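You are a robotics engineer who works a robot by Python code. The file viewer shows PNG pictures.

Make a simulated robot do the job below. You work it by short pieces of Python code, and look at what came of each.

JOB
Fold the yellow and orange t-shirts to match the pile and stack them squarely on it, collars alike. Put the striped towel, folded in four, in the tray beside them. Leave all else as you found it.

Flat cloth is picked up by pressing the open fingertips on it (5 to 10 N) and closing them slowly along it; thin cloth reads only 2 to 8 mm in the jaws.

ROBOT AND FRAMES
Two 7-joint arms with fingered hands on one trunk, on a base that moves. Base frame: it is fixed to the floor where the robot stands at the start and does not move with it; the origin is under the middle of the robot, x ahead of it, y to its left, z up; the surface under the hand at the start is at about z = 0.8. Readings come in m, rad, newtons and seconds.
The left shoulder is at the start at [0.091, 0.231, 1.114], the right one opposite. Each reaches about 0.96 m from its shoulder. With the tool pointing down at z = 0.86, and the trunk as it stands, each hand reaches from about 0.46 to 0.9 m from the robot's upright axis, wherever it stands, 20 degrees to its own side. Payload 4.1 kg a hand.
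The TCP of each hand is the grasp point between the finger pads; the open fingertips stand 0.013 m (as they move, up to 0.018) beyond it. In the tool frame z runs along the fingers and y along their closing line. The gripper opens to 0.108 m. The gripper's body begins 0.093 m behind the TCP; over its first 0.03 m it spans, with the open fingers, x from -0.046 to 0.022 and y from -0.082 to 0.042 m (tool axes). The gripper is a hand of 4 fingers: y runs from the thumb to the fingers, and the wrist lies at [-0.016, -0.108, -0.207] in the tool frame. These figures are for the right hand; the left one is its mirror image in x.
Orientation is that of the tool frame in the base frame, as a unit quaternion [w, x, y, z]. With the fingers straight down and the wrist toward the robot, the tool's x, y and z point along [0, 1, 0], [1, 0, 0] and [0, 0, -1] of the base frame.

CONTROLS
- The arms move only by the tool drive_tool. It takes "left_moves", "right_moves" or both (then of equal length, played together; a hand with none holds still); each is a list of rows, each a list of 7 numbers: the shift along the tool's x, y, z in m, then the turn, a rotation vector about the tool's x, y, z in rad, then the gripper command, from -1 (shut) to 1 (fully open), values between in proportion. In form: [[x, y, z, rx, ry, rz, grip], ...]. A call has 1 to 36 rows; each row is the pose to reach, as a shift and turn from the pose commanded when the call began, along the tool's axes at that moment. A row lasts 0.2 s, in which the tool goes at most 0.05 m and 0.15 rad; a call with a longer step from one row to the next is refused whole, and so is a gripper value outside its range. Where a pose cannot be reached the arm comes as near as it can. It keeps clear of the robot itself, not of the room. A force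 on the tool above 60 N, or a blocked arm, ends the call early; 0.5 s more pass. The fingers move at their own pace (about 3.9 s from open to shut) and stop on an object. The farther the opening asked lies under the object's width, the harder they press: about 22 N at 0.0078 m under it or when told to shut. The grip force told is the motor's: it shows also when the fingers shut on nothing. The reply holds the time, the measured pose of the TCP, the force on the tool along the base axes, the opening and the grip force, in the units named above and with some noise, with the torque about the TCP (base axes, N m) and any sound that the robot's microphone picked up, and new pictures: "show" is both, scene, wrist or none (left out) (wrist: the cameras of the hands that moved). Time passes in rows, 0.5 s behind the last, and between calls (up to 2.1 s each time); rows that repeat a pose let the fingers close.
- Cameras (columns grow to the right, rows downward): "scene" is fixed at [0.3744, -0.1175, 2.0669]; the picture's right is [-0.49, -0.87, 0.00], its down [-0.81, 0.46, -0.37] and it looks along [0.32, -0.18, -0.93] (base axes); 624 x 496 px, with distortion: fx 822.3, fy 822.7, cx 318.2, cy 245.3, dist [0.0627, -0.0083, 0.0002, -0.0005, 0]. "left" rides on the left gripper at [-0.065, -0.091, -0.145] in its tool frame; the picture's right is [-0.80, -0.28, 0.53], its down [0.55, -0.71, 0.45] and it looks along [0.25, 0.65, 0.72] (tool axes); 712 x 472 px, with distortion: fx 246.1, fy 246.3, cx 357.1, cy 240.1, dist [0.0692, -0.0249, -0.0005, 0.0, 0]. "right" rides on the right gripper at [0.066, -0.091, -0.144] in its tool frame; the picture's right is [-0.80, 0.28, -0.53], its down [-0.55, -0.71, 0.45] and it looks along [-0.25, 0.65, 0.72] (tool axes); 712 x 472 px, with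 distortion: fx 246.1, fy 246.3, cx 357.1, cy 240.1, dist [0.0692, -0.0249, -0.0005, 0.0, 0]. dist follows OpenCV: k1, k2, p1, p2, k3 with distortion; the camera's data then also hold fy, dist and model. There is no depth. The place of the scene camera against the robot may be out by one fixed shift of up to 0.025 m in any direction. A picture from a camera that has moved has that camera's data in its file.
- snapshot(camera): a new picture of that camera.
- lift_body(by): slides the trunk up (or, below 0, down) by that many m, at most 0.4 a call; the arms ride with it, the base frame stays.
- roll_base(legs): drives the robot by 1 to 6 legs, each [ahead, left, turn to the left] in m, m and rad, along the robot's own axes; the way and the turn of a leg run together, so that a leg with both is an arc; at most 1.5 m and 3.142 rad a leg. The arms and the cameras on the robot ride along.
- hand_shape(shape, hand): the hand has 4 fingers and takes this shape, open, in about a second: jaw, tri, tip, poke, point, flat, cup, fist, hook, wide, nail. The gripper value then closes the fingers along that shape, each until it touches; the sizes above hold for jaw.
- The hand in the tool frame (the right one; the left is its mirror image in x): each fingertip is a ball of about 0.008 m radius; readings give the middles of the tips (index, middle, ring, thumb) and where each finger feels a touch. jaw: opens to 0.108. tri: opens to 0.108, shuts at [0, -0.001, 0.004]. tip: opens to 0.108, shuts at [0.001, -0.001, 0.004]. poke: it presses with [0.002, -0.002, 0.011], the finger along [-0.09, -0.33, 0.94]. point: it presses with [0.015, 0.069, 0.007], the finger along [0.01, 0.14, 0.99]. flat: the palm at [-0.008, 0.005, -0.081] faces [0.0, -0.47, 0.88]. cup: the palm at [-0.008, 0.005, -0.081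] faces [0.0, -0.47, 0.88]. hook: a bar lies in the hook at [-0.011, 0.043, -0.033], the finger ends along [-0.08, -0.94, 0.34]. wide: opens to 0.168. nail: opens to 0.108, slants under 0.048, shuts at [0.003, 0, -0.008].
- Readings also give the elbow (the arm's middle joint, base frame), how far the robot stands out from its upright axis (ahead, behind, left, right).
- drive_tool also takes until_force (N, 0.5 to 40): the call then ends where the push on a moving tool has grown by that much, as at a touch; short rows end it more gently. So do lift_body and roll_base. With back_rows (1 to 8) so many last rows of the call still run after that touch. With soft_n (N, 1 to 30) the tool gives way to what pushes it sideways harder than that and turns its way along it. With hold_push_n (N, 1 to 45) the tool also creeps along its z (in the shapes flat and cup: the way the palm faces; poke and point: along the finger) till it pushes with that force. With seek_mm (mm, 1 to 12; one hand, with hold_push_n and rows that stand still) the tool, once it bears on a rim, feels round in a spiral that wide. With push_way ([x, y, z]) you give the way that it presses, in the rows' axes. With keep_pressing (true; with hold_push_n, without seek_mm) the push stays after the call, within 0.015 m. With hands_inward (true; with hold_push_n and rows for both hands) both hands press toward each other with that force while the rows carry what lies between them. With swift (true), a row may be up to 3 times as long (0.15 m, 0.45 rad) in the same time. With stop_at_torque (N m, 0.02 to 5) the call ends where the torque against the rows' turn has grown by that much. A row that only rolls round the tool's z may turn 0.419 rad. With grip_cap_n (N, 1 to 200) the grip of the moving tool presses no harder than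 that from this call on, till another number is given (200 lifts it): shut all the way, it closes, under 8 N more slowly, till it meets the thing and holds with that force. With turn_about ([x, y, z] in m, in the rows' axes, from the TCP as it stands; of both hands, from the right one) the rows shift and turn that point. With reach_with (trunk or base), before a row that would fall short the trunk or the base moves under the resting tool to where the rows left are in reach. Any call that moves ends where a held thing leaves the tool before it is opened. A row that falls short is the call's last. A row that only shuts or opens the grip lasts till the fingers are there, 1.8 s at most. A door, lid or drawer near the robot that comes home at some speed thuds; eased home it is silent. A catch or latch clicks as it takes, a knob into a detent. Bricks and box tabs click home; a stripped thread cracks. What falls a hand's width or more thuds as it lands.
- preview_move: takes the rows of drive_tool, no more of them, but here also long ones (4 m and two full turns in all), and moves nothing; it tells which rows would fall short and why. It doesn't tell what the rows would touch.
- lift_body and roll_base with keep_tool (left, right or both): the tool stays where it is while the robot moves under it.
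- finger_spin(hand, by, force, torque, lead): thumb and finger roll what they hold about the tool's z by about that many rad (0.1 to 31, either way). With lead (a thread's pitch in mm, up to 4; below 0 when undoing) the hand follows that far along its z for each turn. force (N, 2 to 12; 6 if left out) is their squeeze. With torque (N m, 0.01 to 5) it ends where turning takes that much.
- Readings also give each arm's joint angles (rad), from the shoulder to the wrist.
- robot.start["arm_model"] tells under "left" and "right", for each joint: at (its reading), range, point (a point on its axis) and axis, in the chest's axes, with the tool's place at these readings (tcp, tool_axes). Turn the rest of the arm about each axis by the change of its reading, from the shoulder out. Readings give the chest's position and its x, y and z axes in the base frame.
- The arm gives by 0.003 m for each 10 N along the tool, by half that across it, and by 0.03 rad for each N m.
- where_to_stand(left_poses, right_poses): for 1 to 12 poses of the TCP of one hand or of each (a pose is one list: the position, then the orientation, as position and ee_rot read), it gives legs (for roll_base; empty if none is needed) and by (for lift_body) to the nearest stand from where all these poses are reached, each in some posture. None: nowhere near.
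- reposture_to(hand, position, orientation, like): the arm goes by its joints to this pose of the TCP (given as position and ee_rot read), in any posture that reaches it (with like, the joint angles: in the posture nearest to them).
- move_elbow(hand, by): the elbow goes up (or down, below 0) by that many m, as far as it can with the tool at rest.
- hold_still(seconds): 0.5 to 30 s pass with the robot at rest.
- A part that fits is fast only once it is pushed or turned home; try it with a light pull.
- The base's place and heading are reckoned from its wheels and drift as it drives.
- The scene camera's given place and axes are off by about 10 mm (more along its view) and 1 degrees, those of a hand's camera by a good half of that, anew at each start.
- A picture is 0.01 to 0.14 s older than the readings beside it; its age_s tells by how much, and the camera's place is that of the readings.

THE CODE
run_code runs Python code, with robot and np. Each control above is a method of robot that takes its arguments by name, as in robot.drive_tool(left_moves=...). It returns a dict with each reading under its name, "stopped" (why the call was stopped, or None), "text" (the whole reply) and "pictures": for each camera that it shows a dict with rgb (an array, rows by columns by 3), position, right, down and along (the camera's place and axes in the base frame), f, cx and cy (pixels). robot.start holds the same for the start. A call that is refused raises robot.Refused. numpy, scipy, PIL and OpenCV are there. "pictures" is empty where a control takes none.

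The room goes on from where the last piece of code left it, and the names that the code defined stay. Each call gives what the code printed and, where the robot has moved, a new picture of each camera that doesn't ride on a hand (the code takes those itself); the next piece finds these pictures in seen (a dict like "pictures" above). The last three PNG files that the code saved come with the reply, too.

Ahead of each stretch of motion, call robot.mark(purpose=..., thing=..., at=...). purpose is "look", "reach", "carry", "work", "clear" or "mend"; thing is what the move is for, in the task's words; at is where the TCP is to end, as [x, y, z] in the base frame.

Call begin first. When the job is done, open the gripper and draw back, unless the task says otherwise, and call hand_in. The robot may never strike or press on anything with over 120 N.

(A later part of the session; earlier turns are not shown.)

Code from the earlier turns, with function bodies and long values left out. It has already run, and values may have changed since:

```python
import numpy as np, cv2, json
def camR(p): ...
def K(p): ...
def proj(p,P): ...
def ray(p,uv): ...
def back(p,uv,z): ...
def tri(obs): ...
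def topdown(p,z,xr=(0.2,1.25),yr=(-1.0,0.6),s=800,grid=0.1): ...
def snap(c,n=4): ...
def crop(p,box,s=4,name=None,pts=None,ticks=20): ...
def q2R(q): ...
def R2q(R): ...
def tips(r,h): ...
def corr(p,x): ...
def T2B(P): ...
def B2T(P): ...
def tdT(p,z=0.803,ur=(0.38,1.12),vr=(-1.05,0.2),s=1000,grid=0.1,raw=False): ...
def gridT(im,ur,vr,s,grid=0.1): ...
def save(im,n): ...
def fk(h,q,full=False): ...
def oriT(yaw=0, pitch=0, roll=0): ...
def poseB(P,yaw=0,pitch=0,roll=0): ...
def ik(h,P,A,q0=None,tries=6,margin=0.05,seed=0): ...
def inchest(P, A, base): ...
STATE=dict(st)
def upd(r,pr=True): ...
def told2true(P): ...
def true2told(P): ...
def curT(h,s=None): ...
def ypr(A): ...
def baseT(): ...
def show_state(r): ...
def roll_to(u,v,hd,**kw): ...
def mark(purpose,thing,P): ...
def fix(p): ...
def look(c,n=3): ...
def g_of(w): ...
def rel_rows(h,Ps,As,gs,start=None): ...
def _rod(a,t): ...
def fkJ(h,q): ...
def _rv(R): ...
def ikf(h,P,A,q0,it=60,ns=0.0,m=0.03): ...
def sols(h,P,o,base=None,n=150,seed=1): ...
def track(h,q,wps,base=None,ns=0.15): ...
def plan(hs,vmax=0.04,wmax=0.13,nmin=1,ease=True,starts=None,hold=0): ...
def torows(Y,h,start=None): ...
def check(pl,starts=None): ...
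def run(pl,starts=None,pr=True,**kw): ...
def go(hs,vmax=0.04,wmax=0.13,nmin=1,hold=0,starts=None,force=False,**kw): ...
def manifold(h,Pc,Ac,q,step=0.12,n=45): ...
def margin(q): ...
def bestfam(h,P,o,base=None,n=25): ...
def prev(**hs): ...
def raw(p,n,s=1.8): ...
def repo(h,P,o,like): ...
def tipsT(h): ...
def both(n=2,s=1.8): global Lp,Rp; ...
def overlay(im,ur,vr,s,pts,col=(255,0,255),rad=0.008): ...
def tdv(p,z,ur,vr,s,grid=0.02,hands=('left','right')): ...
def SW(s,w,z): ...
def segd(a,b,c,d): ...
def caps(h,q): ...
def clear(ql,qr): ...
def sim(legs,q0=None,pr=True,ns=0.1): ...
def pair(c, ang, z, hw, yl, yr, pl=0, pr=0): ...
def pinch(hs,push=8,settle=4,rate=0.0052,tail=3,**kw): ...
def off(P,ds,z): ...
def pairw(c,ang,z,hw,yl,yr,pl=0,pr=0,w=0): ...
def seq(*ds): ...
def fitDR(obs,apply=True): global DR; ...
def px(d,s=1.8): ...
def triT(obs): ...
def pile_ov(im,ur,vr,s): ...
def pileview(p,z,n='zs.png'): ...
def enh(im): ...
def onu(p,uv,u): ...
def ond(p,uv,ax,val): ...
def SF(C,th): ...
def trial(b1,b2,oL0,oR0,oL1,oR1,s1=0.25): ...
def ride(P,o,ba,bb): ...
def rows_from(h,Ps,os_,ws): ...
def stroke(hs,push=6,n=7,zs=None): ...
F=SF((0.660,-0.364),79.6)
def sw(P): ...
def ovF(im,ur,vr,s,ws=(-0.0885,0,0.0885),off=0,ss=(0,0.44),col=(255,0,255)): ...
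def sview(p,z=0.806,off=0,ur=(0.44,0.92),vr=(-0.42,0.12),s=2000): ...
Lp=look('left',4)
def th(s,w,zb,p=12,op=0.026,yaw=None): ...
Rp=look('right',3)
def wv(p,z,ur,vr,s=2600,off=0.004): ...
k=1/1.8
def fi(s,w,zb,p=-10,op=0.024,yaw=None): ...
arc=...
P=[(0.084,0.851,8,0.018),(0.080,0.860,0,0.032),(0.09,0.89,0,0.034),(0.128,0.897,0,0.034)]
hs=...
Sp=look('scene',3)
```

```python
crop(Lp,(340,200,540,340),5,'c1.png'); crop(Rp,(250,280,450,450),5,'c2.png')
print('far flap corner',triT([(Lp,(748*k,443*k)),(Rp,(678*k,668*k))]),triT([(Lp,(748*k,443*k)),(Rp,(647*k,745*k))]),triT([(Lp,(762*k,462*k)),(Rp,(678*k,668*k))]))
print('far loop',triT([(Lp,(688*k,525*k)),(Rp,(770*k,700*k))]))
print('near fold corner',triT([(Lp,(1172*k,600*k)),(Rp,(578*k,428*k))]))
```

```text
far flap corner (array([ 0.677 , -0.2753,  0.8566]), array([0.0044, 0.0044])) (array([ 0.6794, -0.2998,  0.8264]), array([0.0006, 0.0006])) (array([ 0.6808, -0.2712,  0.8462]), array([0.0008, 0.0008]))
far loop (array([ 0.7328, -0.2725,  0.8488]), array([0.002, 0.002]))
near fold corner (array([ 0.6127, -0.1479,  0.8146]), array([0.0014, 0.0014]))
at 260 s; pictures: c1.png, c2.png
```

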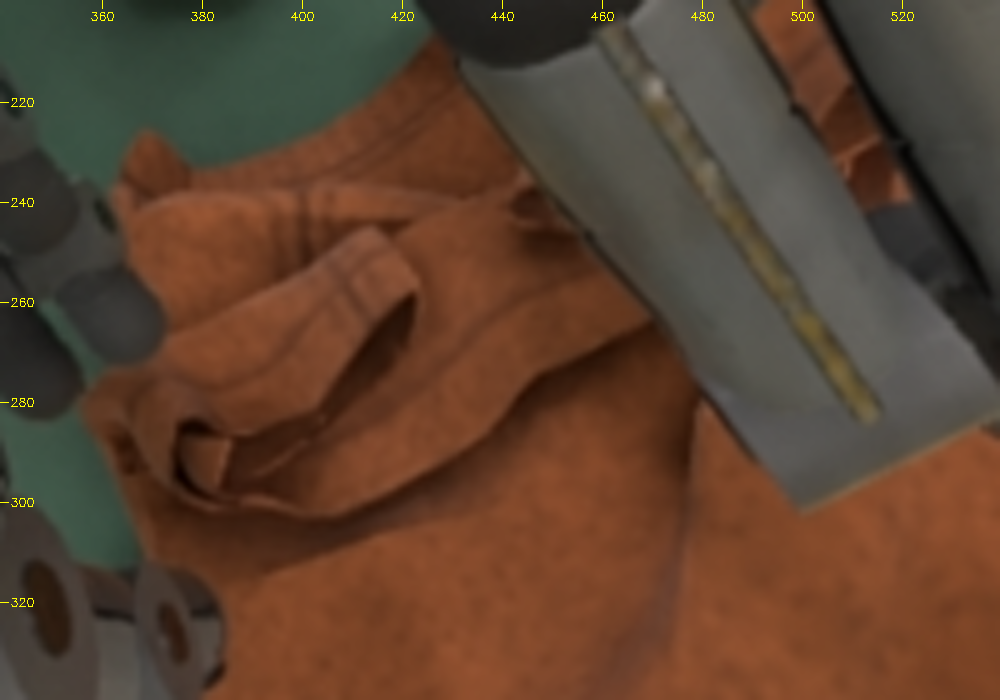

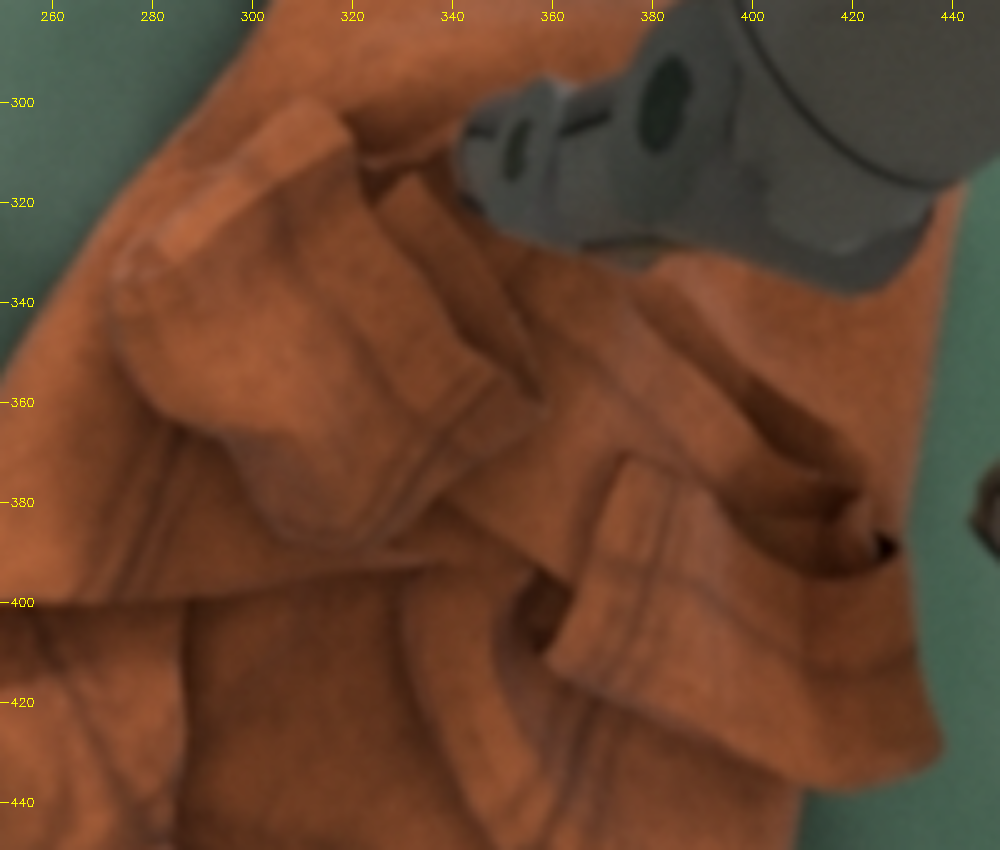

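```python
mark('work','orange t-shirt',F(0.045,-0.055,0.845))
path=[(0.138,0.852),(0.128,0.835),(0.105,0.835),(0.07,0.843),(0.038,0.832),(0.022,0.826),(0.024,0.878)]
pl=plan({'left':[(F(s+0.024,0.042,zb+0.0165),(-100.4,-10,0),0.034) for s,zb in path],
         'right':[(F(s+0.024,-0.055,zb+0.001+0.0155),(79.6,10,0),0.034) for s,zb in path]},vmax=0.02)
assert check(pl); r=run(pl)
both(3); Sp=look('scene',3); save(sview(Sp,0.82,off=0.004,ur=(0.54,0.84),vr=(-0.42,-0.08),s=3000),'c1.png')
```

```text
preview 13 rows: ['every row is in reach']
t 263.0 stopped: None | base [ 0.082 -0.13  -9.358  1.196]
 left  P [ 0.7095 -0.3245  0.8944] ypr [-100.4   -9.9    0.2] F [-1.2  0.8  0.4] w 0.0304 gf 0.1 q [ 1.18  0.3  -0.97  1.4   1.33 -1.33 -0.41] elb [0.57 0.05 1.08]
 right P [ 0.6139 -0.3074  0.8953] ypr [79.6  9.8 -0.1] F [-1.4  0.4 -0.1] w 0.0327 gf 0.1 q [ 1.27  1.07 -1.45  2.04  1.88 -0.56 -0.61] elb [ 0.37 -0.67  1.2 ]
  > left joints allow a turn about the tool's z of: [0.873, -1.396]
  > right joints allow a turn about the tool's z of: [0.175, -1.222]
at 263 s; pictures: scene, zl.png, zr.png, c1.png
```

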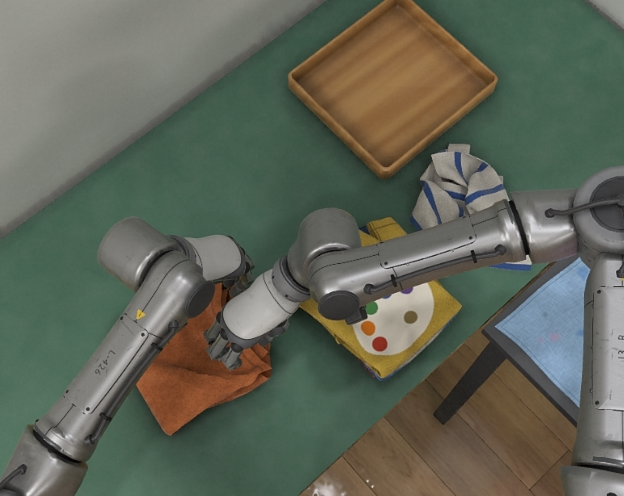

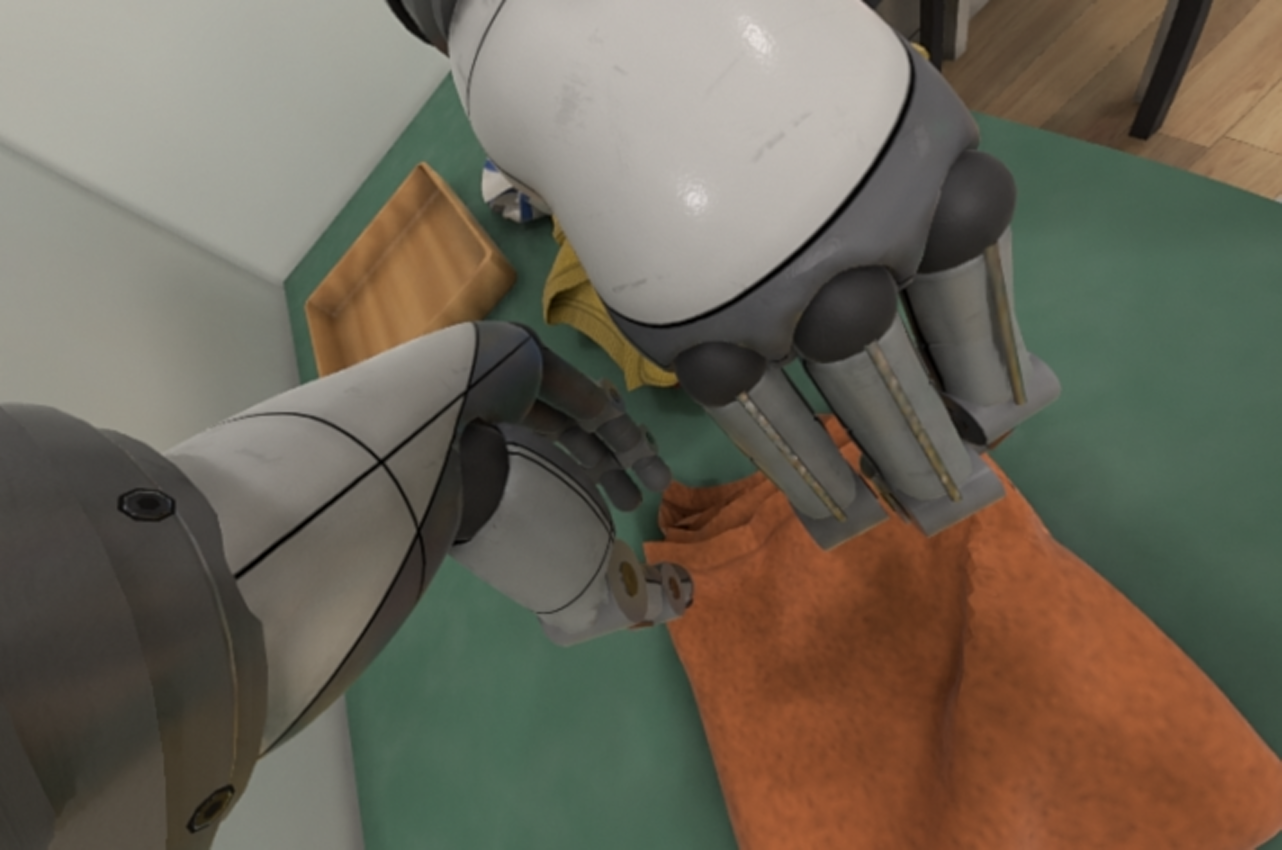

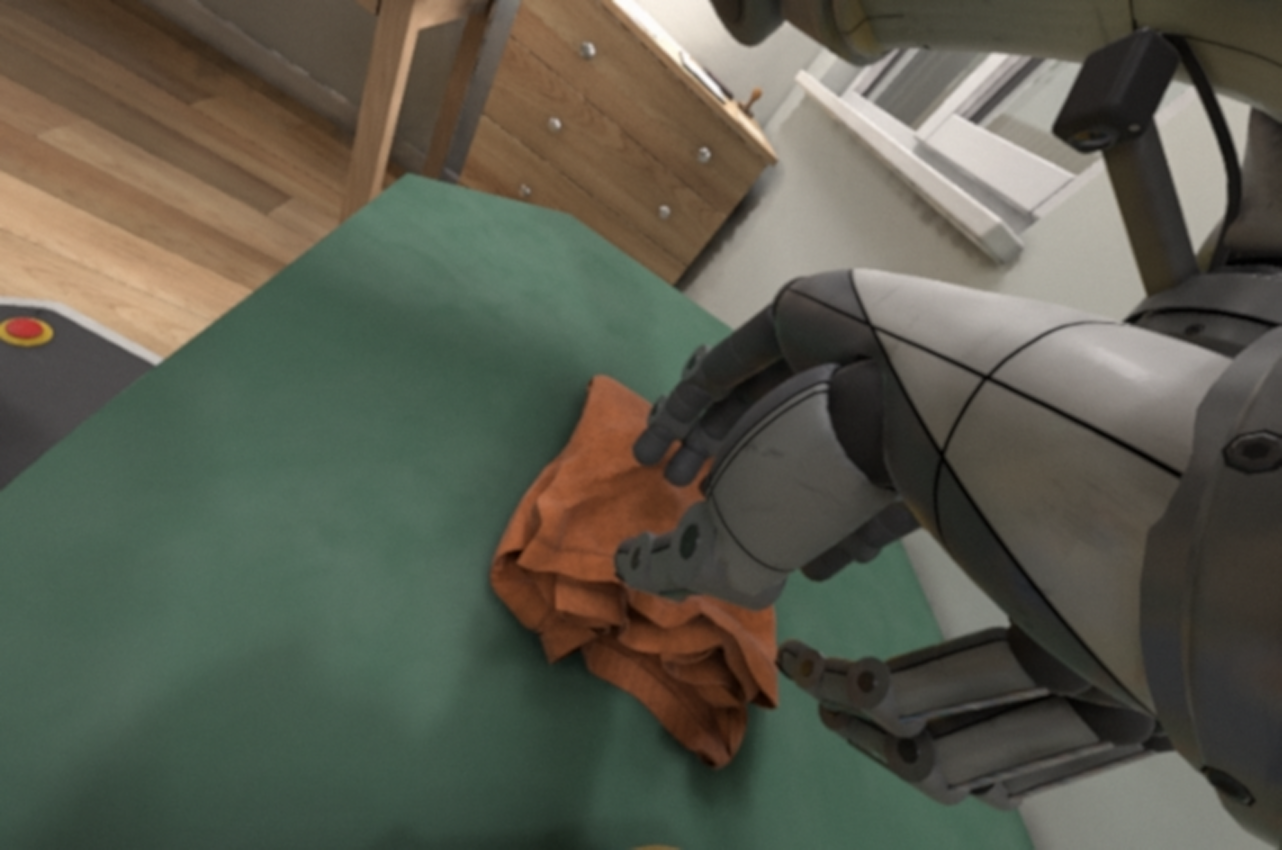

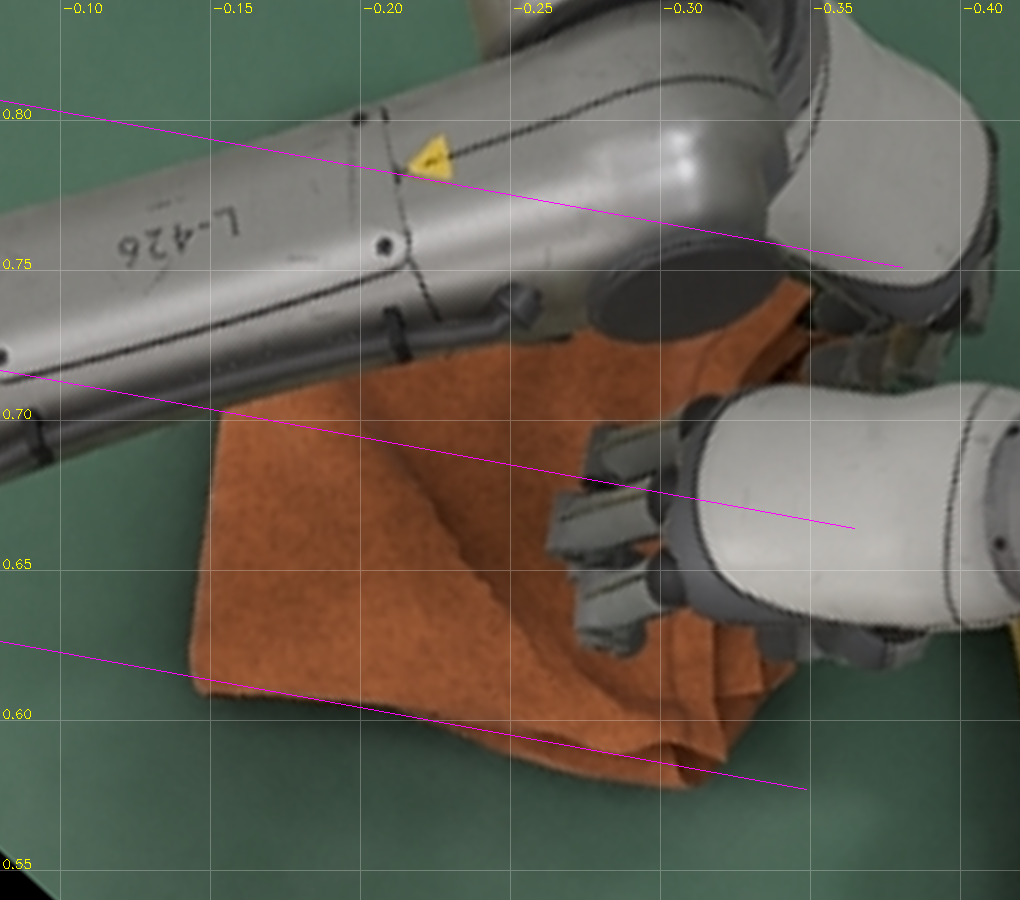

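```python
cz=baseT()[3]; cc=(0.696,-0.180); HW=0.054; ANG=81
def simq(legs,q0=None,ns=0.1):
    q={h:np.array((q0 or {}).get(h,STATE[h+'_joint angles'])) for h in('left','right')}; err=0; mg=9; cl=9; ez=9; info=[]
    for b,d in legs:
        for h in d:
            w,qs=track(h,q[h],[d[h][:2]],base=np.array(b,float),ns=ns); q[h]=qs[0][0]; err=max(err,w); mg=min(mg,margin(q[h])); ez=min(ez,qs[0][2][3][2]+b[3])
        c=clear(q['left'],q['right']); cl=min(cl,c); info.append((round(margin(q['left']),2),round(margin(q['right']),2),round(c,3)))
    return round(err,3),round(mg,2),round(cl,3),round(ez,2),info,q
b0=baseT()
for bp in [(0.10,-0.25,10),(0.10,-0.32,15),(0.10,-0.32,25),(0.06,-0.25,10),(0.12,-0.38,25),(0.082,-0.13,-9.4),(0.08,-0.22,0)]:
  for sp in (22,30):
    bp_=np.r_[bp,cz]
    legs=[(b0,{'left':((0.68,-0.12,0.95),(-40,0,0)),'right':((0.72,-0.36,0.95),(85,0,0))}),
          (bp_,{'left':((0.60,-0.10,0.92),(20,0,0)),'right':((0.77,-0.22,0.92),(ANG+sp,0,0))}),
          (bp_,pair(cc,ANG,0.85,HW,-sp,sp,-8,-8)),(bp_,pair(cc,ANG,0.816,HW,-sp,sp,-8,-8)),
          (bp_,pair((0.685,-0.24),ANG,0.97,HW,-sp,sp,0,0)),(bp_,pair((0.70,-0.26),60,1.08,HW,-sp,sp,0,0))]
    o=simq(legs); print(bp,sp,o[:5])
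```

```text
(0.1, -0.25, 10) 22 (np.float64(0.0), np.float64(0.04), np.float64(-0.002), np.float64(1.03), [(np.float64(0.31), np.float64(0.82), np.float64(0.137)), (np.float64(0.04), np.float64(0.92), np.float64(0.12)), (np.float64(0.07), np.float64(0.99), np.float64(-0.002)), (np.float64(0.14), np.float64(1.03), np.float64(-0.002)), (np.float64(0.12), np.float64(0.79), np.float64(0.014)), (np.float64(0.35), np.float64(0.64), np.float64(0.014))])
(0.1, -0.25, 10) 30 (np.float64(0.0), np.float64(0.04), np.float64(0.024), np.float64(1.03), [(np.float64(0.31), np.float64(0.82), np.float64(0.137)), (np.float64(0.04), np.float64(0.86), np.float64(0.116)), (np.float64(0.06), np.float64(0.96), np.float64(0.024)), (np.float64(0.14), np.float64(0.98), np.float64(0.024)), (np.float64(0.1), np.float64(0.82), np.float64(0.031)), (np.float64(0.35), np.float64(0.71), np.float64(0.031))])
(0.1, -0.32, 15) 22 (np.float64(0.0), np.float64(0.05), np.float64(-0.002), np.float64(1.03), [(np.float64(0.31), np.float64(0.82), np.float64(0.137)), (np.float64(0.16), np.float64(0.96), np.float64(0.12)), (np.float64(0.05), np.float64(1.01), np.float64(-0.002)), (np.float64(0.13), np.float64(1.03), np.float64(-0.002)), (np.float64(0.09), np.float64(0.77), np.float64(0.014)), (np.float64(0.34), np.float64(0.61), np.float64(0.014))])
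(0.1, -0.32, 15) 30 (np.float64(0.0), np.float64(0.04), np.float64(0.024), np.float64(1.02), [(np.float64(0.31), np.float64(0.82), np.float64(0.137)), (np.float64(0.16), np.float64(0.89), np.float64(0.116)), (np.float64(0.04), np.float64(1.0), np.float64(0.024)), (np.float64(0.13), np.float64(1.0), np.float64(0.024)), (np.float64(0.08), np.float64(0.84), np.float64(0.031)), (np.float64(0.36), np.float64(0.67), np.float64(0.031))])
(0.1, -0.32, 25) 22 (np.float64(0.0), np.float64(0.04), np.float64(-0.002), np.float64(1.02), [(np.float64(0.31), np.float64(0.82), np.float64(0.137)), (np.float64(0.22), np.float64(0.79), np.float64(0.12)), (np.float64(0.04), np.float64(0.82), np.float64(-0.002)), (np.float64(0.12), np.float64(0.86), np.float64(-0.002)), (np.float64(0.08), np.float64(0.61), np.float64(0.014)), (np.float64(0.35), np.float64(0.47), np.float64(0.014))])
(0.1, -0.32, 25) 30 (np.float64(0.0), np.float64(0.07), np.float64(0.024), np.float64(1.02), [(np.float64(0.31), np.float64(0.82), np.float64(0.137)), (np.float64(0.22), np.float64(0.87), np.float64(0.116)), (np.float64(0.09), np.float64(0.87), np.float64(0.024)), (np.float64(0.17), np.float64(0.91), np.float64(0.024)), (np.float64(0.07), np.float64(0.68), np.float64(0.031)), (np.float64(0.36), np.float64(0.53), np.float64(0.031))])
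(0.06, -0.25, 10) 22 (np.float64(0.0), np.float64(0.05), np.float64(-0.002), np.float64(1.03), [(np.float64(0.31), np.float64(0.82), np.float64(0.137)), (np.float64(0.11), np.float64(0.88), np.float64(0.12)), (np.float64(0.05), np.float64(0.97), np.float64(-0.002)), (np.float64(0.13), np.float64(0.98), np.float64(-0.002)), (np.float64(0.09), np.float64(0.84), np.float64(0.014)), (np.float64(0.33), np.float64(0.81), np.float64(0.014))])
(0.06, -0.25, 10) 30 (np.float64(0.0), np.float64(0.05), np.float64(0.024), np.float64(1.03), [(np.float64(0.31), np.float64(0.82), np.float64(0.137)), (np.float64(0.11), np.float64(0.79), np.float64(0.116)), (np.float64(0.05), np.float64(0.88), np.float64(0.024)), (np.float64(0.13), np.float64(0.9), np.float64(0.024)), (np.float64(0.07), np.float64(0.73), np.float64(0.031)), (np.float64(0.34), np.float64(0.8), np.float64(0.031))])
(0.12, -0.38, 25) 22 (np.float64(0.0), np.float64(0.04), np.float64(-0.002), np.float64(1.02), [(np.float64(0.31), np.float64(0.82), np.float64(0.137)), (np.float64(0.27), np.float64(0.8), np.float64(0.12)), (np.float64(0.04), np.float64(0.86), np.float64(-0.002)), (np.float64(0.13), np.float64(0.91), np.float64(-0.002)), (np.float64(0.08), np.float64(0.61), np.float64(0.014)), (np.float64(0.36), np.float64(0.45), np.float64(0.014))])
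(0.12, -0.38, 25) 30 (np.float64(0.0), np.float64(0.07), np.float64(0.024), np.float64(1.01), [(np.float64(0.31), np.float64(0.82), np.float64(0.137)), (np.float64(0.27), np.float64(0.88), np.float64(0.116)), (np.float64(0.08), np.float64(0.92), np.float64(0.024)), (np.float64(0.16), np.float64(0.96), np.float64(0.024)), (np.float64(0.07), np.float64(0.68), np.float64(0.031)), (np.float64(0.37), np.float64(0.51), np.float64(0.031))])
(0.082, -0.13, -9.4) 22 (np.float64(0.0), np.float64(0.05), np.float64(-0.002), np.float64(1.06), [(np.float64(0.31), np.float64(0.82), np.float64(0.137)), (np.float64(0.05), np.float64(0.69), np.float64(0.119)), (np.float64(0.14), np.float64(0.74), np.float64(-0.002)), (np.float64(0.14), np.float64(0.7), np.float64(-0.002)), (np.float64(0.05), np.float64(0.64), np.float64(0.014)), (np.float64(0.35), np.float64(0.72), np.float64(0.014))])
(0.082, -0.13, -9.4) 30 (np.float64(0.0), np.float64(0.05), np.float64(0.024), np.float64(1.06), [(np.float64(0.31), np.float64(0.82), np.float64(0.137)), (np.float64(0.05), np.float64(0.57), np.float64(0.116)), (np.float64(0.14), np.float64(0.7), np.float64(0.024)), (np.float64(0.2), np.float64(0.66), np.float64(0.024)), (np.float64(0.15), np.float64(0.54), np.float64(0.031)), (np.float64(0.35), np.float64(0.63), np.float64(0.031))])
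(0.08, -0.22, 0) 22 (np.float64(0.0), np.float64(0.05), np.float64(-0.002), np.float64(1.06), [(np.float64(0.31), np.float64(0.82), np.float64(0.137)), (np.float64(0.05), np.float64(0.83), np.float64(0.12)), (np.float64(0.08), np.float64(0.83), np.float64(-0.002)), (np.float64(0.15), np.float64(0.79), np.float64(-0.002)), (np.float64(0.13), np.float64(0.77), np.float64(0.014)), (np.float64(0.33), np.float64(0.83), np.float64(0.014))])
(0.08, -0.22, 0) 30 (np.float64(0.0), np.float64(0.05), np.float64(0.024), np.float64(1.06), [(np.float64(0.31), np.float64(0.82), np.float64(0.137)), (np.float64(0.05), np.float64(0.71), np.float64(0.116)), (np.float64(0.07), np.float64(0.79), np.float64(0.024)), (np.float64(0.15), np.float64(0.75), np.float64(0.024)), (np.float64(0.1), np.float64(0.67), np.float64(0.031)), (np.float64(0.34), np.float64(0.74), np.float64(0.031))])
at 263 s; pictures: none, as the robot has not moved
```

```python
def pr2(c,ang,z,hw,sp,p,ro,w=0):
    n=np.array([-np.sin(np.radians(ang)),np.cos(np.radians(ang))]); c=np.array(c[:2])
    return {'left':(np.r_[c+hw*n,z],(ang-sp,p,-ro),w),'right':(np.r_[c-hw*n,z],(ang+sp,p,ro),w)}
d=pr2((0,0),0,0,0.056,15,-8,8)
for h,sx in (('left',-1),('right',1)): print(h,(d[h][0]+oriT(*d[h][1])@[sx*0.066,-0.091,-0.144]).round(3),(d[h][0]+oriT(*d[h][1])@[-sx*0.016,-0.108,-0.207]).round(3))
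f=lambda o:(o[0],o[1],o[2],o[3],[tuple(float(y) for y in x) for x in o[4]])
HW=0.055
for sp,ro in ((15,8),(12,10),(18,6),(8,12)):
  for bl in [(0.03,-0.33,-10),(0.03,-0.40,-5)]:
    bl=np.r_[bl,cz]
    legs=[(b0,{'left':((0.70,-0.16,0.95),(-50,0,0)),'right':((0.72,-0.36,0.95),(85,0,0))}),
          (b0,{'left':((0.64,-0.08,0.91),(20,-8,-ro)),'right':((0.77,-0.22,0.91),(ANG+sp,0,0))}),
          (b0,pr2(cc,ANG,0.85,HW,sp,-8,ro)),(b0,pr2(cc,ANG,0.816,HW,sp,-8,ro)),
          (b0,pr2((0.70,-0.25),ANG,0.97,HW,sp,-3,ro)),(b0,pr2((0.72,-0.27),50,1.08,HW,sp,0,ro)),
          (bl,pr2((0.68,-0.50),20,1.08,HW,sp,0,ro)),(bl,pr2((0.725,-0.51),1.7,1.045,HW,sp,6,ro)),(bl,pr2((0.61,-0.51),1.7,0.99,HW,sp,16,ro)),(bl,pr2((0.487,-0.51),1.7,0.89,HW,sp,20,ro)),(bl,pr2((0.44,-0.51),1.7,0.895,HW,sp,0,ro))]
    o=simq(legs); print(sp,ro,bl[:3],f(o))
```

```text
left [-0.078  0.03   0.163] [-0.064  0.12   0.216]
right [-0.078 -0.03   0.163] [-0.064 -0.12   0.216]
15 8 [  0.03  -0.33 -10.  ] (np.float64(0.025), np.float64(0.03), np.float64(0.007), np.float64(1.04), [(0.45, 0.82, 0.091), (0.14, 0.8, 0.109), (0.03, 0.67, 0.012), (0.03, 0.63, 0.017), (0.03, 0.55, 0.007), (0.32, 0.76, 0.03), (0.52, 0.79, 0.03), (0.65, 0.71, 0.038), (0.3, 0.28, 0.049), (0.2, 0.11, 0.054), (0.11, 0.03, 0.03)])
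15 8 [ 0.03 -0.4  -5.  ] (np.float64(0.025), np.float64(0.03), np.float64(0.007), np.float64(1.0), [(0.45, 0.82, 0.091), (0.14, 0.8, 0.109), (0.03, 0.67, 0.012), (0.03, 0.63, 0.017), (0.03, 0.55, 0.007), (0.32, 0.76, 0.03), (0.46, 0.68, 0.03), (0.61, 0.62, 0.038), (0.24, 0.2, 0.049), (0.13, 0.04, 0.054), (0.03, 0.03, 0.033)])
12 10 [  0.03  -0.33 -10.  ] (np.float64(0.04), np.float64(0.03), np.float64(-0.004), np.float64(1.03), [(0.45, 0.82, 0.091), (0.15, 0.85, 0.112), (0.03, 0.67, 0.007), (0.03, 0.61, 0.012), (0.03, 0.55, -0.004), (0.3, 0.77, 0.03), (0.51, 0.79, 0.03), (0.65, 0.7, 0.036), (0.29, 0.27, 0.046), (0.18, 0.11, 0.049), (0.11, 0.03, 0.03)])
12 10 [ 0.03 -0.4  -5.  ] (np.float64(0.04), np.float64(0.03), np.float64(-0.004), np.float64(0.99), [(0.45, 0.82, 0.091), (0.15, 0.85, 0.112), (0.03, 0.67, 0.007), (0.03, 0.61, 0.012), (0.03, 0.55, -0.004), (0.3, 0.77, 0.03), (0.45, 0.68, 0.03), (0.61, 0.61, 0.036), (0.24, 0.2, 0.046), (0.13, 0.04, 0.049), (0.03, 0.03, 0.033)])
18 6 [  0.03  -0.33 -10.  ] (np.float64(0.011), np.float64(0.03), np.float64(0.017), np.float64(1.05), [(0.45, 0.82, 0.091), (0.12, 0.76, 0.107), (0.04, 0.68, 0.017), (0.05, 0.64, 0.017), (0.03, 0.55, 0.017), (0.34, 0.75, 0.03), (0.53, 0.8, 0.03), (0.66, 0.72, 0.039), (0.3, 0.28, 0.053), (0.2, 0.11, 0.058), (0.11, 0.03, 0.03)])
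18 6 [ 0.03 -0.4  -5.  ] (np.float64(0.011), np.float64(0.03), np.float64(0.017), np.float64(1.02), [(0.45, 0.82, 0.091), (0.12, 0.76, 0.107), (0.04, 0.68, 0.017), (0.05, 0.64, 0.017), (0.03, 0.55, 0.017), (0.34, 0.75, 0.03), (0.47, 0.69, 0.03), (0.62, 0.62, 0.039), (0.24, 0.21, 0.053), (0.12, 0.04, 0.058), (0.03, 0.03, 0.033)])
8 12 [  0.03  -0.33 -10.  ] (np.float64(0.057), np.float64(0.03), np.float64(-0.019), np.float64(1.02), [(0.45, 0.82, 0.091), (0.17, 0.9, 0.114), (0.03, 0.67, -0.0), (0.03, 0.61, 0.005), (0.03, 0.56, -0.019), (0.29, 0.79, 0.027), (0.5, 0.77, 0.027), (0.64, 0.69, 0.031), (0.29, 0.27, 0.038), (0.13, 0.1, 0.04), (0.11, 0.03, 0.027)])
8 12 [ 0.03 -0.4  -5.  ] (np.float64(0.057), np.float64(0.03), np.float64(-0.019), np.float64(0.98), [(0.45, 0.82, 0.091), (0.17, 0.9, 0.114), (0.03, 0.67, -0.0), (0.03, 0.61, 0.005), (0.03, 0.56, -0.019), (0.29, 0.79, 0.027), (0.44, 0.66, 0.027), (0.6, 0.6, 0.031), (0.23, 0.19, 0.038), (0.13, 0.04, 0.04), (0.03, 0.03, 0.031)])
at 263 s; pictures: none, as the robot has not moved
```

```python
import itertools,time
t0=time.time(); res=[]
sp,ro=17,6
for bu,bv,bh in itertools.product((-0.06,0.0,0.06),(-0.12,-0.22,-0.32,-0.42),(-15,0,15,30)):
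    bp=np.r_[bu,bv,bh,cz]
    legs=[(b0,{'left':((0.70,-0.16,0.95),(-50,0,0))}),(bp,{'left':((0.64,-0.08,0.91),(20,-8,-ro)),'right':((0.77,-0.22,0.91),(ANG+sp,0,0))}),
          (bp,pr2(cc,ANG,0.816,HW,sp,-8,ro)),(bp,pr2((0.70,-0.25),ANG-10,0.97,HW,sp,-3,ro))]
    o=simq(legs); m=min(min(x[:2]) for x in o[4][2:]); res.append((round(float(m),2),float(o[0]),bu,bv,bh,o[4][2],o[5]['left'].round(1)))
res.sort(key=lambda x:(-x[0]+10*x[1]))
for x in res[:14]: print(x[:5],[float(y) for y in x[5]],x[6])
print(time.time()-t0)
```

```text
(0.23, 0.0, 0.0, -0.32, 30) [0.3, 0.97, 0.014] [ 1.5 -0.1 -1.2  1.3  0.8 -1.8  2. ]
(0.22, 0.0, 0.0, -0.42, 30) [0.39, 0.8, 0.014] [ 1.3  0.1 -1.2  1.4  0.7 -1.8  1.9]
(0.17, 0.0, 0.0, -0.12, 15) [0.18, 0.8, 0.014] [ 1.6 -0.2 -1.3  1.   0.9 -1.8  2.2]
(0.16, 0.0, 0.06, -0.22, 30) [0.21, 0.89, 0.014] [ 1.6 -0.2 -1.3  1.4  0.9 -1.8  2.3]
(0.11, 0.0, 0.06, -0.42, 30) [0.25, 1.05, 0.014] [ 1.3  0.2 -1.2  1.7  0.7 -1.9  2. ]
(0.1, 0.0, -0.06, -0.32, 30) [0.1, 0.54, 0.014] [ 1.6 -0.2 -1.3  0.9  0.8 -1.6  1.9]
(0.1, 0.0, 0.06, -0.32, 30) [0.2, 1.02, 0.014] [ 1.4  0.  -1.3  1.6  0.8 -1.9  2.2]
(0.09, 0.0, 0.0, -0.22, 15) [0.19, 0.83, 0.014] [ 1.4  0.  -1.2  1.4  0.8 -1.9  2.2]
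(0.09, 0.0, 0.0, -0.22, 30) [0.09, 0.96, 0.014] [ 1.6 -0.3 -1.3  1.   0.9 -1.7  2.1]
(0.07, 0.0, 0.0, -0.32, 15) [0.2, 0.46, 0.014] [ 1.3  0.2 -1.2  1.6  0.8 -1.9  2.2]
(0.07, 0.0, 0.06, -0.12, 15) [0.11, 0.95, 0.014] [ 1.6 -0.1 -1.3  1.4  1.  -1.9  2.4]
(0.07, 0.0, 0.06, -0.22, 15) [0.07, 0.99, 0.014] [ 1.5  0.1 -1.3  1.7  1.  -1.9  2.5]
(0.07, 0.0, 0.06, -0.32, 15) [0.09, 0.92, 0.014] [ 1.4  0.4 -1.3  1.9  1.  -1.9  2.4]
(0.05, 0.0, 0.06, -0.42, 15) [0.16, 0.6, 0.014] [ 1.3  0.5 -1.2  2.   0.8 -2.   2.2]
3.789773464202881
at 263 s; pictures: none, as the robot has not moved
```

```python
sp,ro,HW=12,6,0.065; res=[]
for bu,bv,bh in itertools.product((-0.03,0.01,0.05),(-0.22,-0.30,-0.38,-0.46),(20,28,36)):
    bp=np.r_[bu,bv,bh,cz]
    legs=[(b0,{'left':((0.70,-0.16,0.95),(-50,0,0))}),(bp,{'left':((0.64,-0.08,0.91),(30,-8,-ro)),'right':((0.77,-0.22,0.91),(ANG+sp,0,0))}),
          (bp,pr2(cc,ANG,0.816,HW,sp,-8,ro)),(bp,pr2((0.70,-0.25),ANG-10,0.97,HW,sp,-3,ro))]
    o=simq(legs); m=min(min(x[:2]) for x in o[4][2:]); res.append((round(float(m),2),float(o[0]),bu,bv,bh,o[4][2],o[5]['left'].round(1),o[5]['right'].round(1)))
res.sort(key=lambda x:(-x[0]+10*x[1]))
for x in res[:10]: print(x[:5],[float(y) for y in x[5]],x[6],x[7])
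res=[]
for bu,bv,bh in itertools.product((-0.06,-0.02,0.02),(-0.22,-0.30,-0.38,-0.46),(-20,-10,0)):
    bl=np.r_[bu,bv,bh,cz]
    legs=[(bl,pr2((0.725,-0.51),1.7,1.045,HW,sp,6,ro)),(bl,pr2((0.61,-0.51),1.7,0.99,HW,sp,16,ro)),(bl,pr2((0.487,-0.51),1.7,0.89,HW,sp,20,ro)),(bl,pr2((0.44,-0.51),1.7,0.895,HW,sp,0,ro))]
    o=simq(legs,q0={'left':[1.2,0.4,-1,1.6,0.8,-1.5,1.2],'right':[1.2,0.8,-1.4,1.8,0.8,-1,1.2]}); m=min(min(x[:2]) for x in o[4]); res.append((round(float(m),2),float(o[0]),bu,bv,bh,float(o[3]),o[5]['left'].round(1),o[5]['right'].round(1)))
res.sort(key=lambda x:(-x[0]+10*x[1]))
for x in res[:10]: print(x)
```

```text
(0.31, 0.0, -0.03, -0.46, 36) [0.31, 0.33, 0.019] [ 1.4 -0.  -1.2  1.2  0.7 -1.7  1.8] [ 1.3  1.1 -1.2  1.3  1.9 -1.  -0.4]
(0.23, 0.0, -0.03, -0.3, 28) [0.23, 0.89, 0.02] [ 1.5 -0.1 -1.2  1.1  0.8 -1.8  2. ] [ 1.2  1.1 -1.   1.4  1.9 -1.1 -0.5]
(0.23, 0.0, 0.01, -0.46, 36) [0.4, 0.93, 0.02] [ 1.4  0.1 -1.2  1.4  0.7 -1.8  1.9] [ 1.2  1.1 -1.2  1.5  1.8 -1.  -0.2]
(0.22, 0.0, 0.01, -0.38, 36) [0.29, 1.02, 0.02] [ 1.5 -0.1 -1.2  1.3  0.8 -1.8  2. ] [ 1.1  1.3 -1.1  1.6  1.9 -1.  -0.3]
(0.21, 0.0, -0.03, -0.38, 28) [0.37, 0.5, 0.02] [ 1.4  0.  -1.2  1.3  0.7 -1.8  2. ] [ 1.2  1.  -1.1  1.3  1.8 -1.1 -0.5]
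(0.18, 0.0, -0.03, -0.38, 36) [0.18, 0.92, 0.02] [ 1.5 -0.2 -1.2  1.1  0.8 -1.7  1.9] [ 1.1  1.2 -1.   1.4  1.9 -1.1 -0.4]
(0.17, 0.0, -0.03, -0.22, 20) [0.25, 0.79, 0.02] [ 1.5 -0.1 -1.2  1.1  0.8 -1.8  2.2] [ 1.2  1.  -1.   1.2  1.9 -1.2 -0.7]
(0.16, 0.0, 0.01, -0.22, 28) [0.16, 0.97, 0.02] [ 1.6 -0.2 -1.3  1.2  0.9 -1.8  2.2] [ 1.1  1.4 -1.   1.6  2.  -1.1 -0.6]
(0.15, 0.0, 0.01, -0.3, 36) [0.15, 0.98, 0.02] [ 1.6 -0.2 -1.3  1.2  0.9 -1.8  2.1] [ 1.   1.4 -1.1  1.7  2.  -1.  -0.4]
(0.15, 0.0, 0.05, -0.3, 36) [0.24, 0.94, 0.02] [ 1.5 -0.2 -1.3  1.4  0.9 -1.9  2.2] [ 1.1  1.5 -1.1  1.8  1.9 -0.9 -0.3]
(0.24, 0.0, -0.06, -0.22, -10, 1.01, array([ 1. ,  0.2, -1.3,  1.9,  0.4, -1.8,  1.7]), array([ 0.9,  1.4, -1.2,  2.2,  0.8, -0.7,  1. ]))
(0.2, 0.0, -0.06, -0.3, -10, 1.0, array([ 0.9,  0.4, -1.2,  2.1,  0.4, -1.8,  1.7]), array([ 0.9,  1.2, -1.3,  2.3,  0.7, -0.9,  1.2]))
(0.19, 0.0, -0.06, -0.22, 0, 1.03, array([ 1.2,  0.1, -1.4,  1.8,  0.5, -1.6,  1.7]), array([ 0.6,  1.6, -1.2,  2.3,  0.6, -0.6,  1.1]))
(0.18, 0.0, -0.06, -0.38, -10, 0.99, array([ 0.8,  0.6, -1.2,  2.3,  0.4, -1.8,  1.6]), array([ 0.9,  1. , -1.3,  2.3,  0.6, -1.1,  1.3]))
(0.16, 0.0, -0.06, -0.22, -20, 1.01, array([ 1. ,  0.4, -1.2,  2.1,  0.4, -1.8,  1.8]), array([ 1. ,  1.1, -1.3,  2.1,  0.9, -0.8,  0.9]))
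(0.16, 0.0, -0.02, -0.22, -10, 1.01, array([ 1. ,  0.2, -1.3,  2. ,  0.4, -1.8,  1.8]), array([ 0.8,  1.5, -1.2,  2.3,  0.7, -0.7,  1. ]))
(0.15, 0.0, -0.06, -0.3, -20, 1.0, array([ 0.9,  0.6, -1.2,  2.3,  0.4, -1.9,  1.8]), array([ 1. ,  1. , -1.3,  2.2,  0.7, -1. ,  1.1]))
(0.11, 0.0, -0.02, -0.22, 0, 1.03, array([ 1.1,  0. , -1.4,  1.9,  0.5, -1.7,  1.8]), array([ 0.5,  1.7, -1.1,  2.4,  0.5, -0.6,  1.3]))
(0.1, 0.0, -0.06, -0.3, 0, 1.0, array([ 1. ,  0.2, -1.3,  2. ,  0.4, -1.7,  1.6]), array([ 0.7,  1.5, -1.2,  2.4,  0.5, -0.8,  1.3]))
(0.09, 0.0, -0.02, -0.3, -10, 0.99, array([ 0.9,  0.4, -1.3,  2.2,  0.3, -1.9,  1.7]), array([ 0.8,  1.3, -1.3,  2.4,  0.6, -0.9,  1.2]))
at 263 s; pictures: none, as the robot has not moved
```

```python
bp=np.r_[-0.02,-0.30,26,cz]
g=pr2(cc,ANG,0.935,0.072,sp,-6,ro,0.034)
gl,gr=[ride(g[h][0],g[h][1],b0,bp) for h in('left','right')]; print(gl,gr)
hs={'left':[((0.735,-0.27,0.93),(-78,-6,0),0.034),((0.72,-0.29,0.945),(-25,-4,-2),0.034),(gl[0],gl[1],0.034)],
    'right':[((0.635,-0.42,0.935),(72,2,0),0.034),((0.735,-0.495,0.945),(63,-3,3),0.034),(gr[0],gr[1],0.034)]}
pl=plan(hs,0.04,0.14)
q=sim([(b0,{h:(pl[h][k_,:3],pl[h][k_,3:6]) for h in pl}) for k_ in list(range(1,len(pl['left']),3))+[-1]])
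print(check(pl))
```

```text
(array([ 0.6838, -0.396 ,  0.935 ]), (np.float64(33.64208802153334), -6, -6)) (array([ 0.7867, -0.4967,  0.935 ]), (np.float64(57.64208802153334), -6, 6))
 l err 0.000 m 0.72 [ 1.2  0.4 -0.9  1.5  1.3 -1.3 -0.2] ez 1.08 | r err 0.000 m 0.53 [ 1.3  1.2 -1.4  2.   1.9 -0.7 -0.6] ez 1.22 | clr 0.038
 l err 0.000 m 0.76 [ 1.1  0.5 -1.   1.6  1.2 -1.2  0.1] ez 1.08 | r err 0.000 m 0.63 [ 1.3  1.2 -1.3  1.9  2.  -0.8 -0.7] ez 1.23 | clr 0.081
 l err 0.000 m 0.70 [ 1.1  0.5 -1.   1.7  0.9 -1.3  0.6] ez 1.08 | r err 0.000 m 0.85 [ 1.3  1.1 -1.3  1.7  2.  -0.9 -0.7] ez 1.22 | clr 0.100
 l err 0.000 m 0.54 [ 1.1  0.4 -1.1  1.7  0.7 -1.5  1.1] ez 1.08 | r err 0.000 m 0.87 [ 1.3  1.  -1.2  1.4  2.  -1.1 -0.7] ez 1.21 | clr 0.115
 l err 0.000 m 0.35 [ 1.2  0.3 -1.1  1.7  0.7 -1.7  1.5] ez 1.09 | r err 0.000 m 0.89 [ 1.3  0.9 -1.2  1.3  2.  -1.1 -0.7] ez 1.20 | clr 0.111
 l err 0.000 m 0.21 [ 1.3  0.2 -1.2  1.5  0.7 -1.8  1.9] ez 1.10 | r err 0.000 m 0.85 [ 1.3  0.9 -1.2  1.2  2.  -1.2 -0.7] ez 1.19 | clr 0.082
 l err 0.000 m 0.15 [ 1.4  0.  -1.3  1.3  0.8 -1.9  2.2] ez 1.12 | r err 0.000 m 0.82 [ 1.3  0.8 -1.2  1.1  1.9 -1.2 -0.7] ez 1.19 | clr 0.036
 l err 0.000 m 0.17 [ 1.4  0.  -1.3  1.3  0.9 -1.8  2.3] ez 1.13 | r err 0.000 m 0.81 [ 1.3  0.8 -1.2  1.1  1.9 -1.2 -0.7] ez 1.18 | clr 0.036
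preview 20 rows: ['every row is in reach']
True
at 263 s; pictures: scene
```

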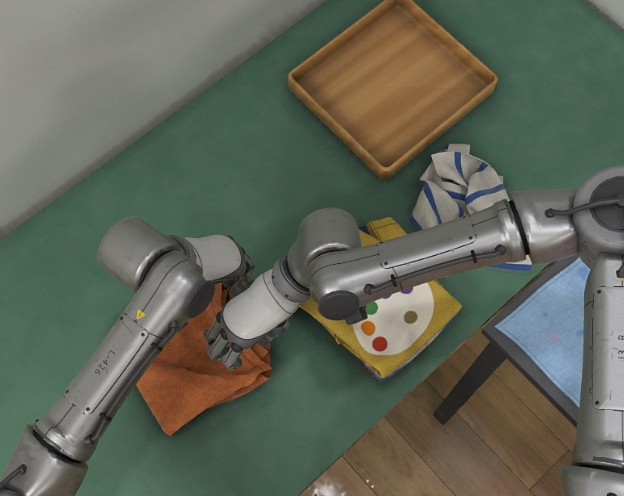

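```python
mark('reach','orange t-shirt',g['right'][0])
r=run(pl,pr=False); print(r['stopped'])
r=roll_to(*bp[:3])
both(3); Sp=look('scene',3)
```

```text
None
t 269.4 stopped: None | base [-0.019 -0.293 24.962  1.199]
 left  P [ 0.6257 -0.1777  0.9348] ypr [68.2 -5.8 -5.8] F [-1.1  1.2 -0.1] w 0.0304 gf 0.1 q [ 1.35  0.03 -1.21  1.36  0.78 -1.91  2.24] elb [0.32 0.01 1.11]
 right P [ 0.7676 -0.2016  0.9344] ypr [92.3 -6.   6.1] F [ 1.  -1.4  0.4] w 0.0327 gf 0.0 q [ 1.4   0.87 -1.38  1.12  2.1  -1.09 -0.75] elb [ 0.54 -0.5   1.22]
at 269 s; pictures: scene, zl.png, zr.png
```

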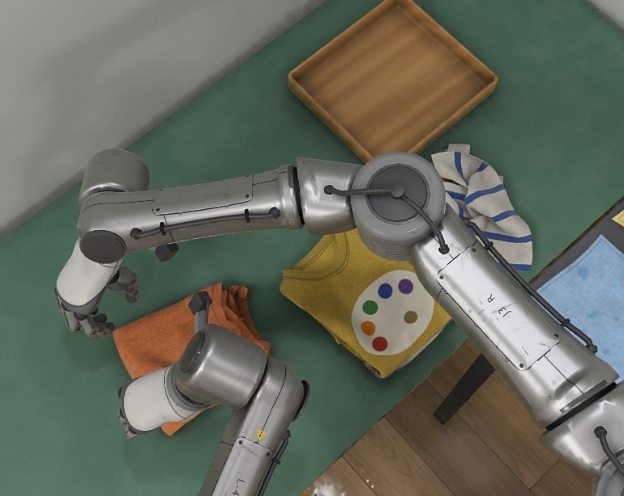

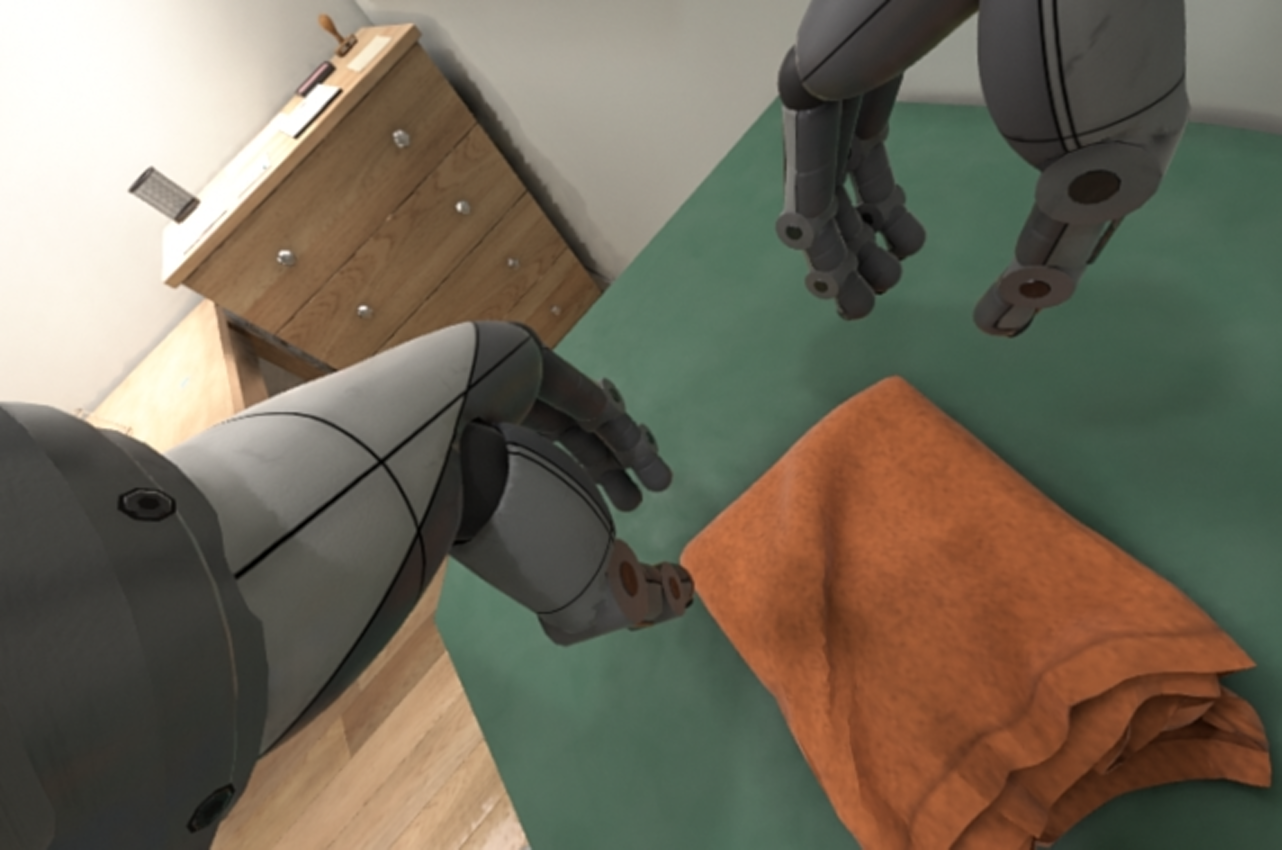

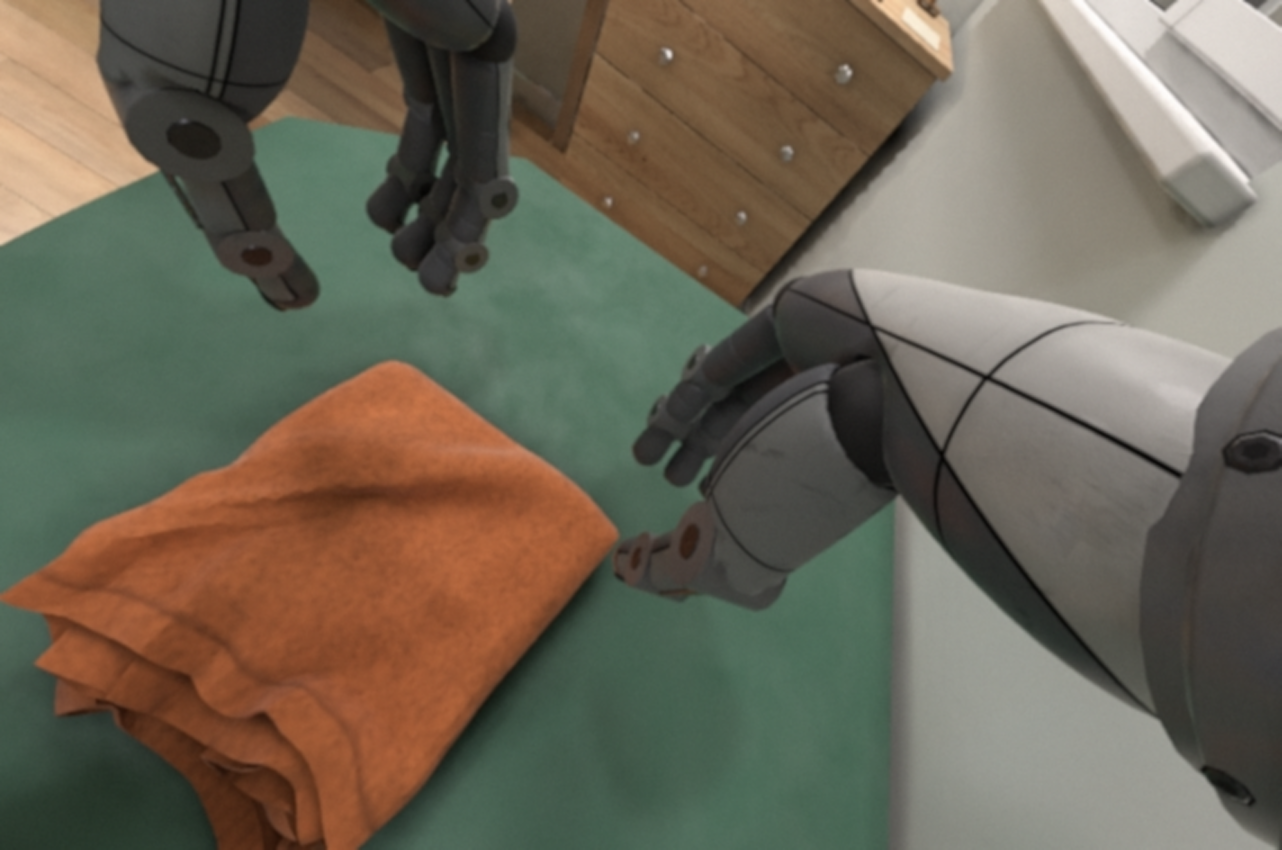

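```python
print('near',triT([(Lp,(683*k,556*k)),(Rp,(392*k,361*k))]),'far',triT([(Lp,(897*k,377*k)),(Rp,(617*k,537*k))]))
ur,vr=(0.56,0.84),(-0.40,-0.10)
ims=[tdT(p,0.816,ur,vr,1450,0.02) for p in (Lp,Rp,Sp)]
save(np.hstack(ims),'c1.png')
print('table corner L',ond(Lp,(778*k,98*k),2,0.8),ond(Lp,(437*k,622*k),2,0.8),'R',ond(Rp,(285*k,117*k),2,0.8),ond(Rp,(527*k,158*k),2,0.8))
```

```text
near (array([ 0.6159, -0.1536,  0.8321]), array([0.0019, 0.0019])) far (array([ 0.7863, -0.1781,  0.8262]), array([0.001, 0.001]))
table corner L [1.0307 0.122  0.8   ] [ 0.428  -0.0098  0.8   ] R [ 0.4243 -0.0089  0.8   ] [0.5531 0.1249 0.8   ]
at 269 s; pictures: c1.png
```

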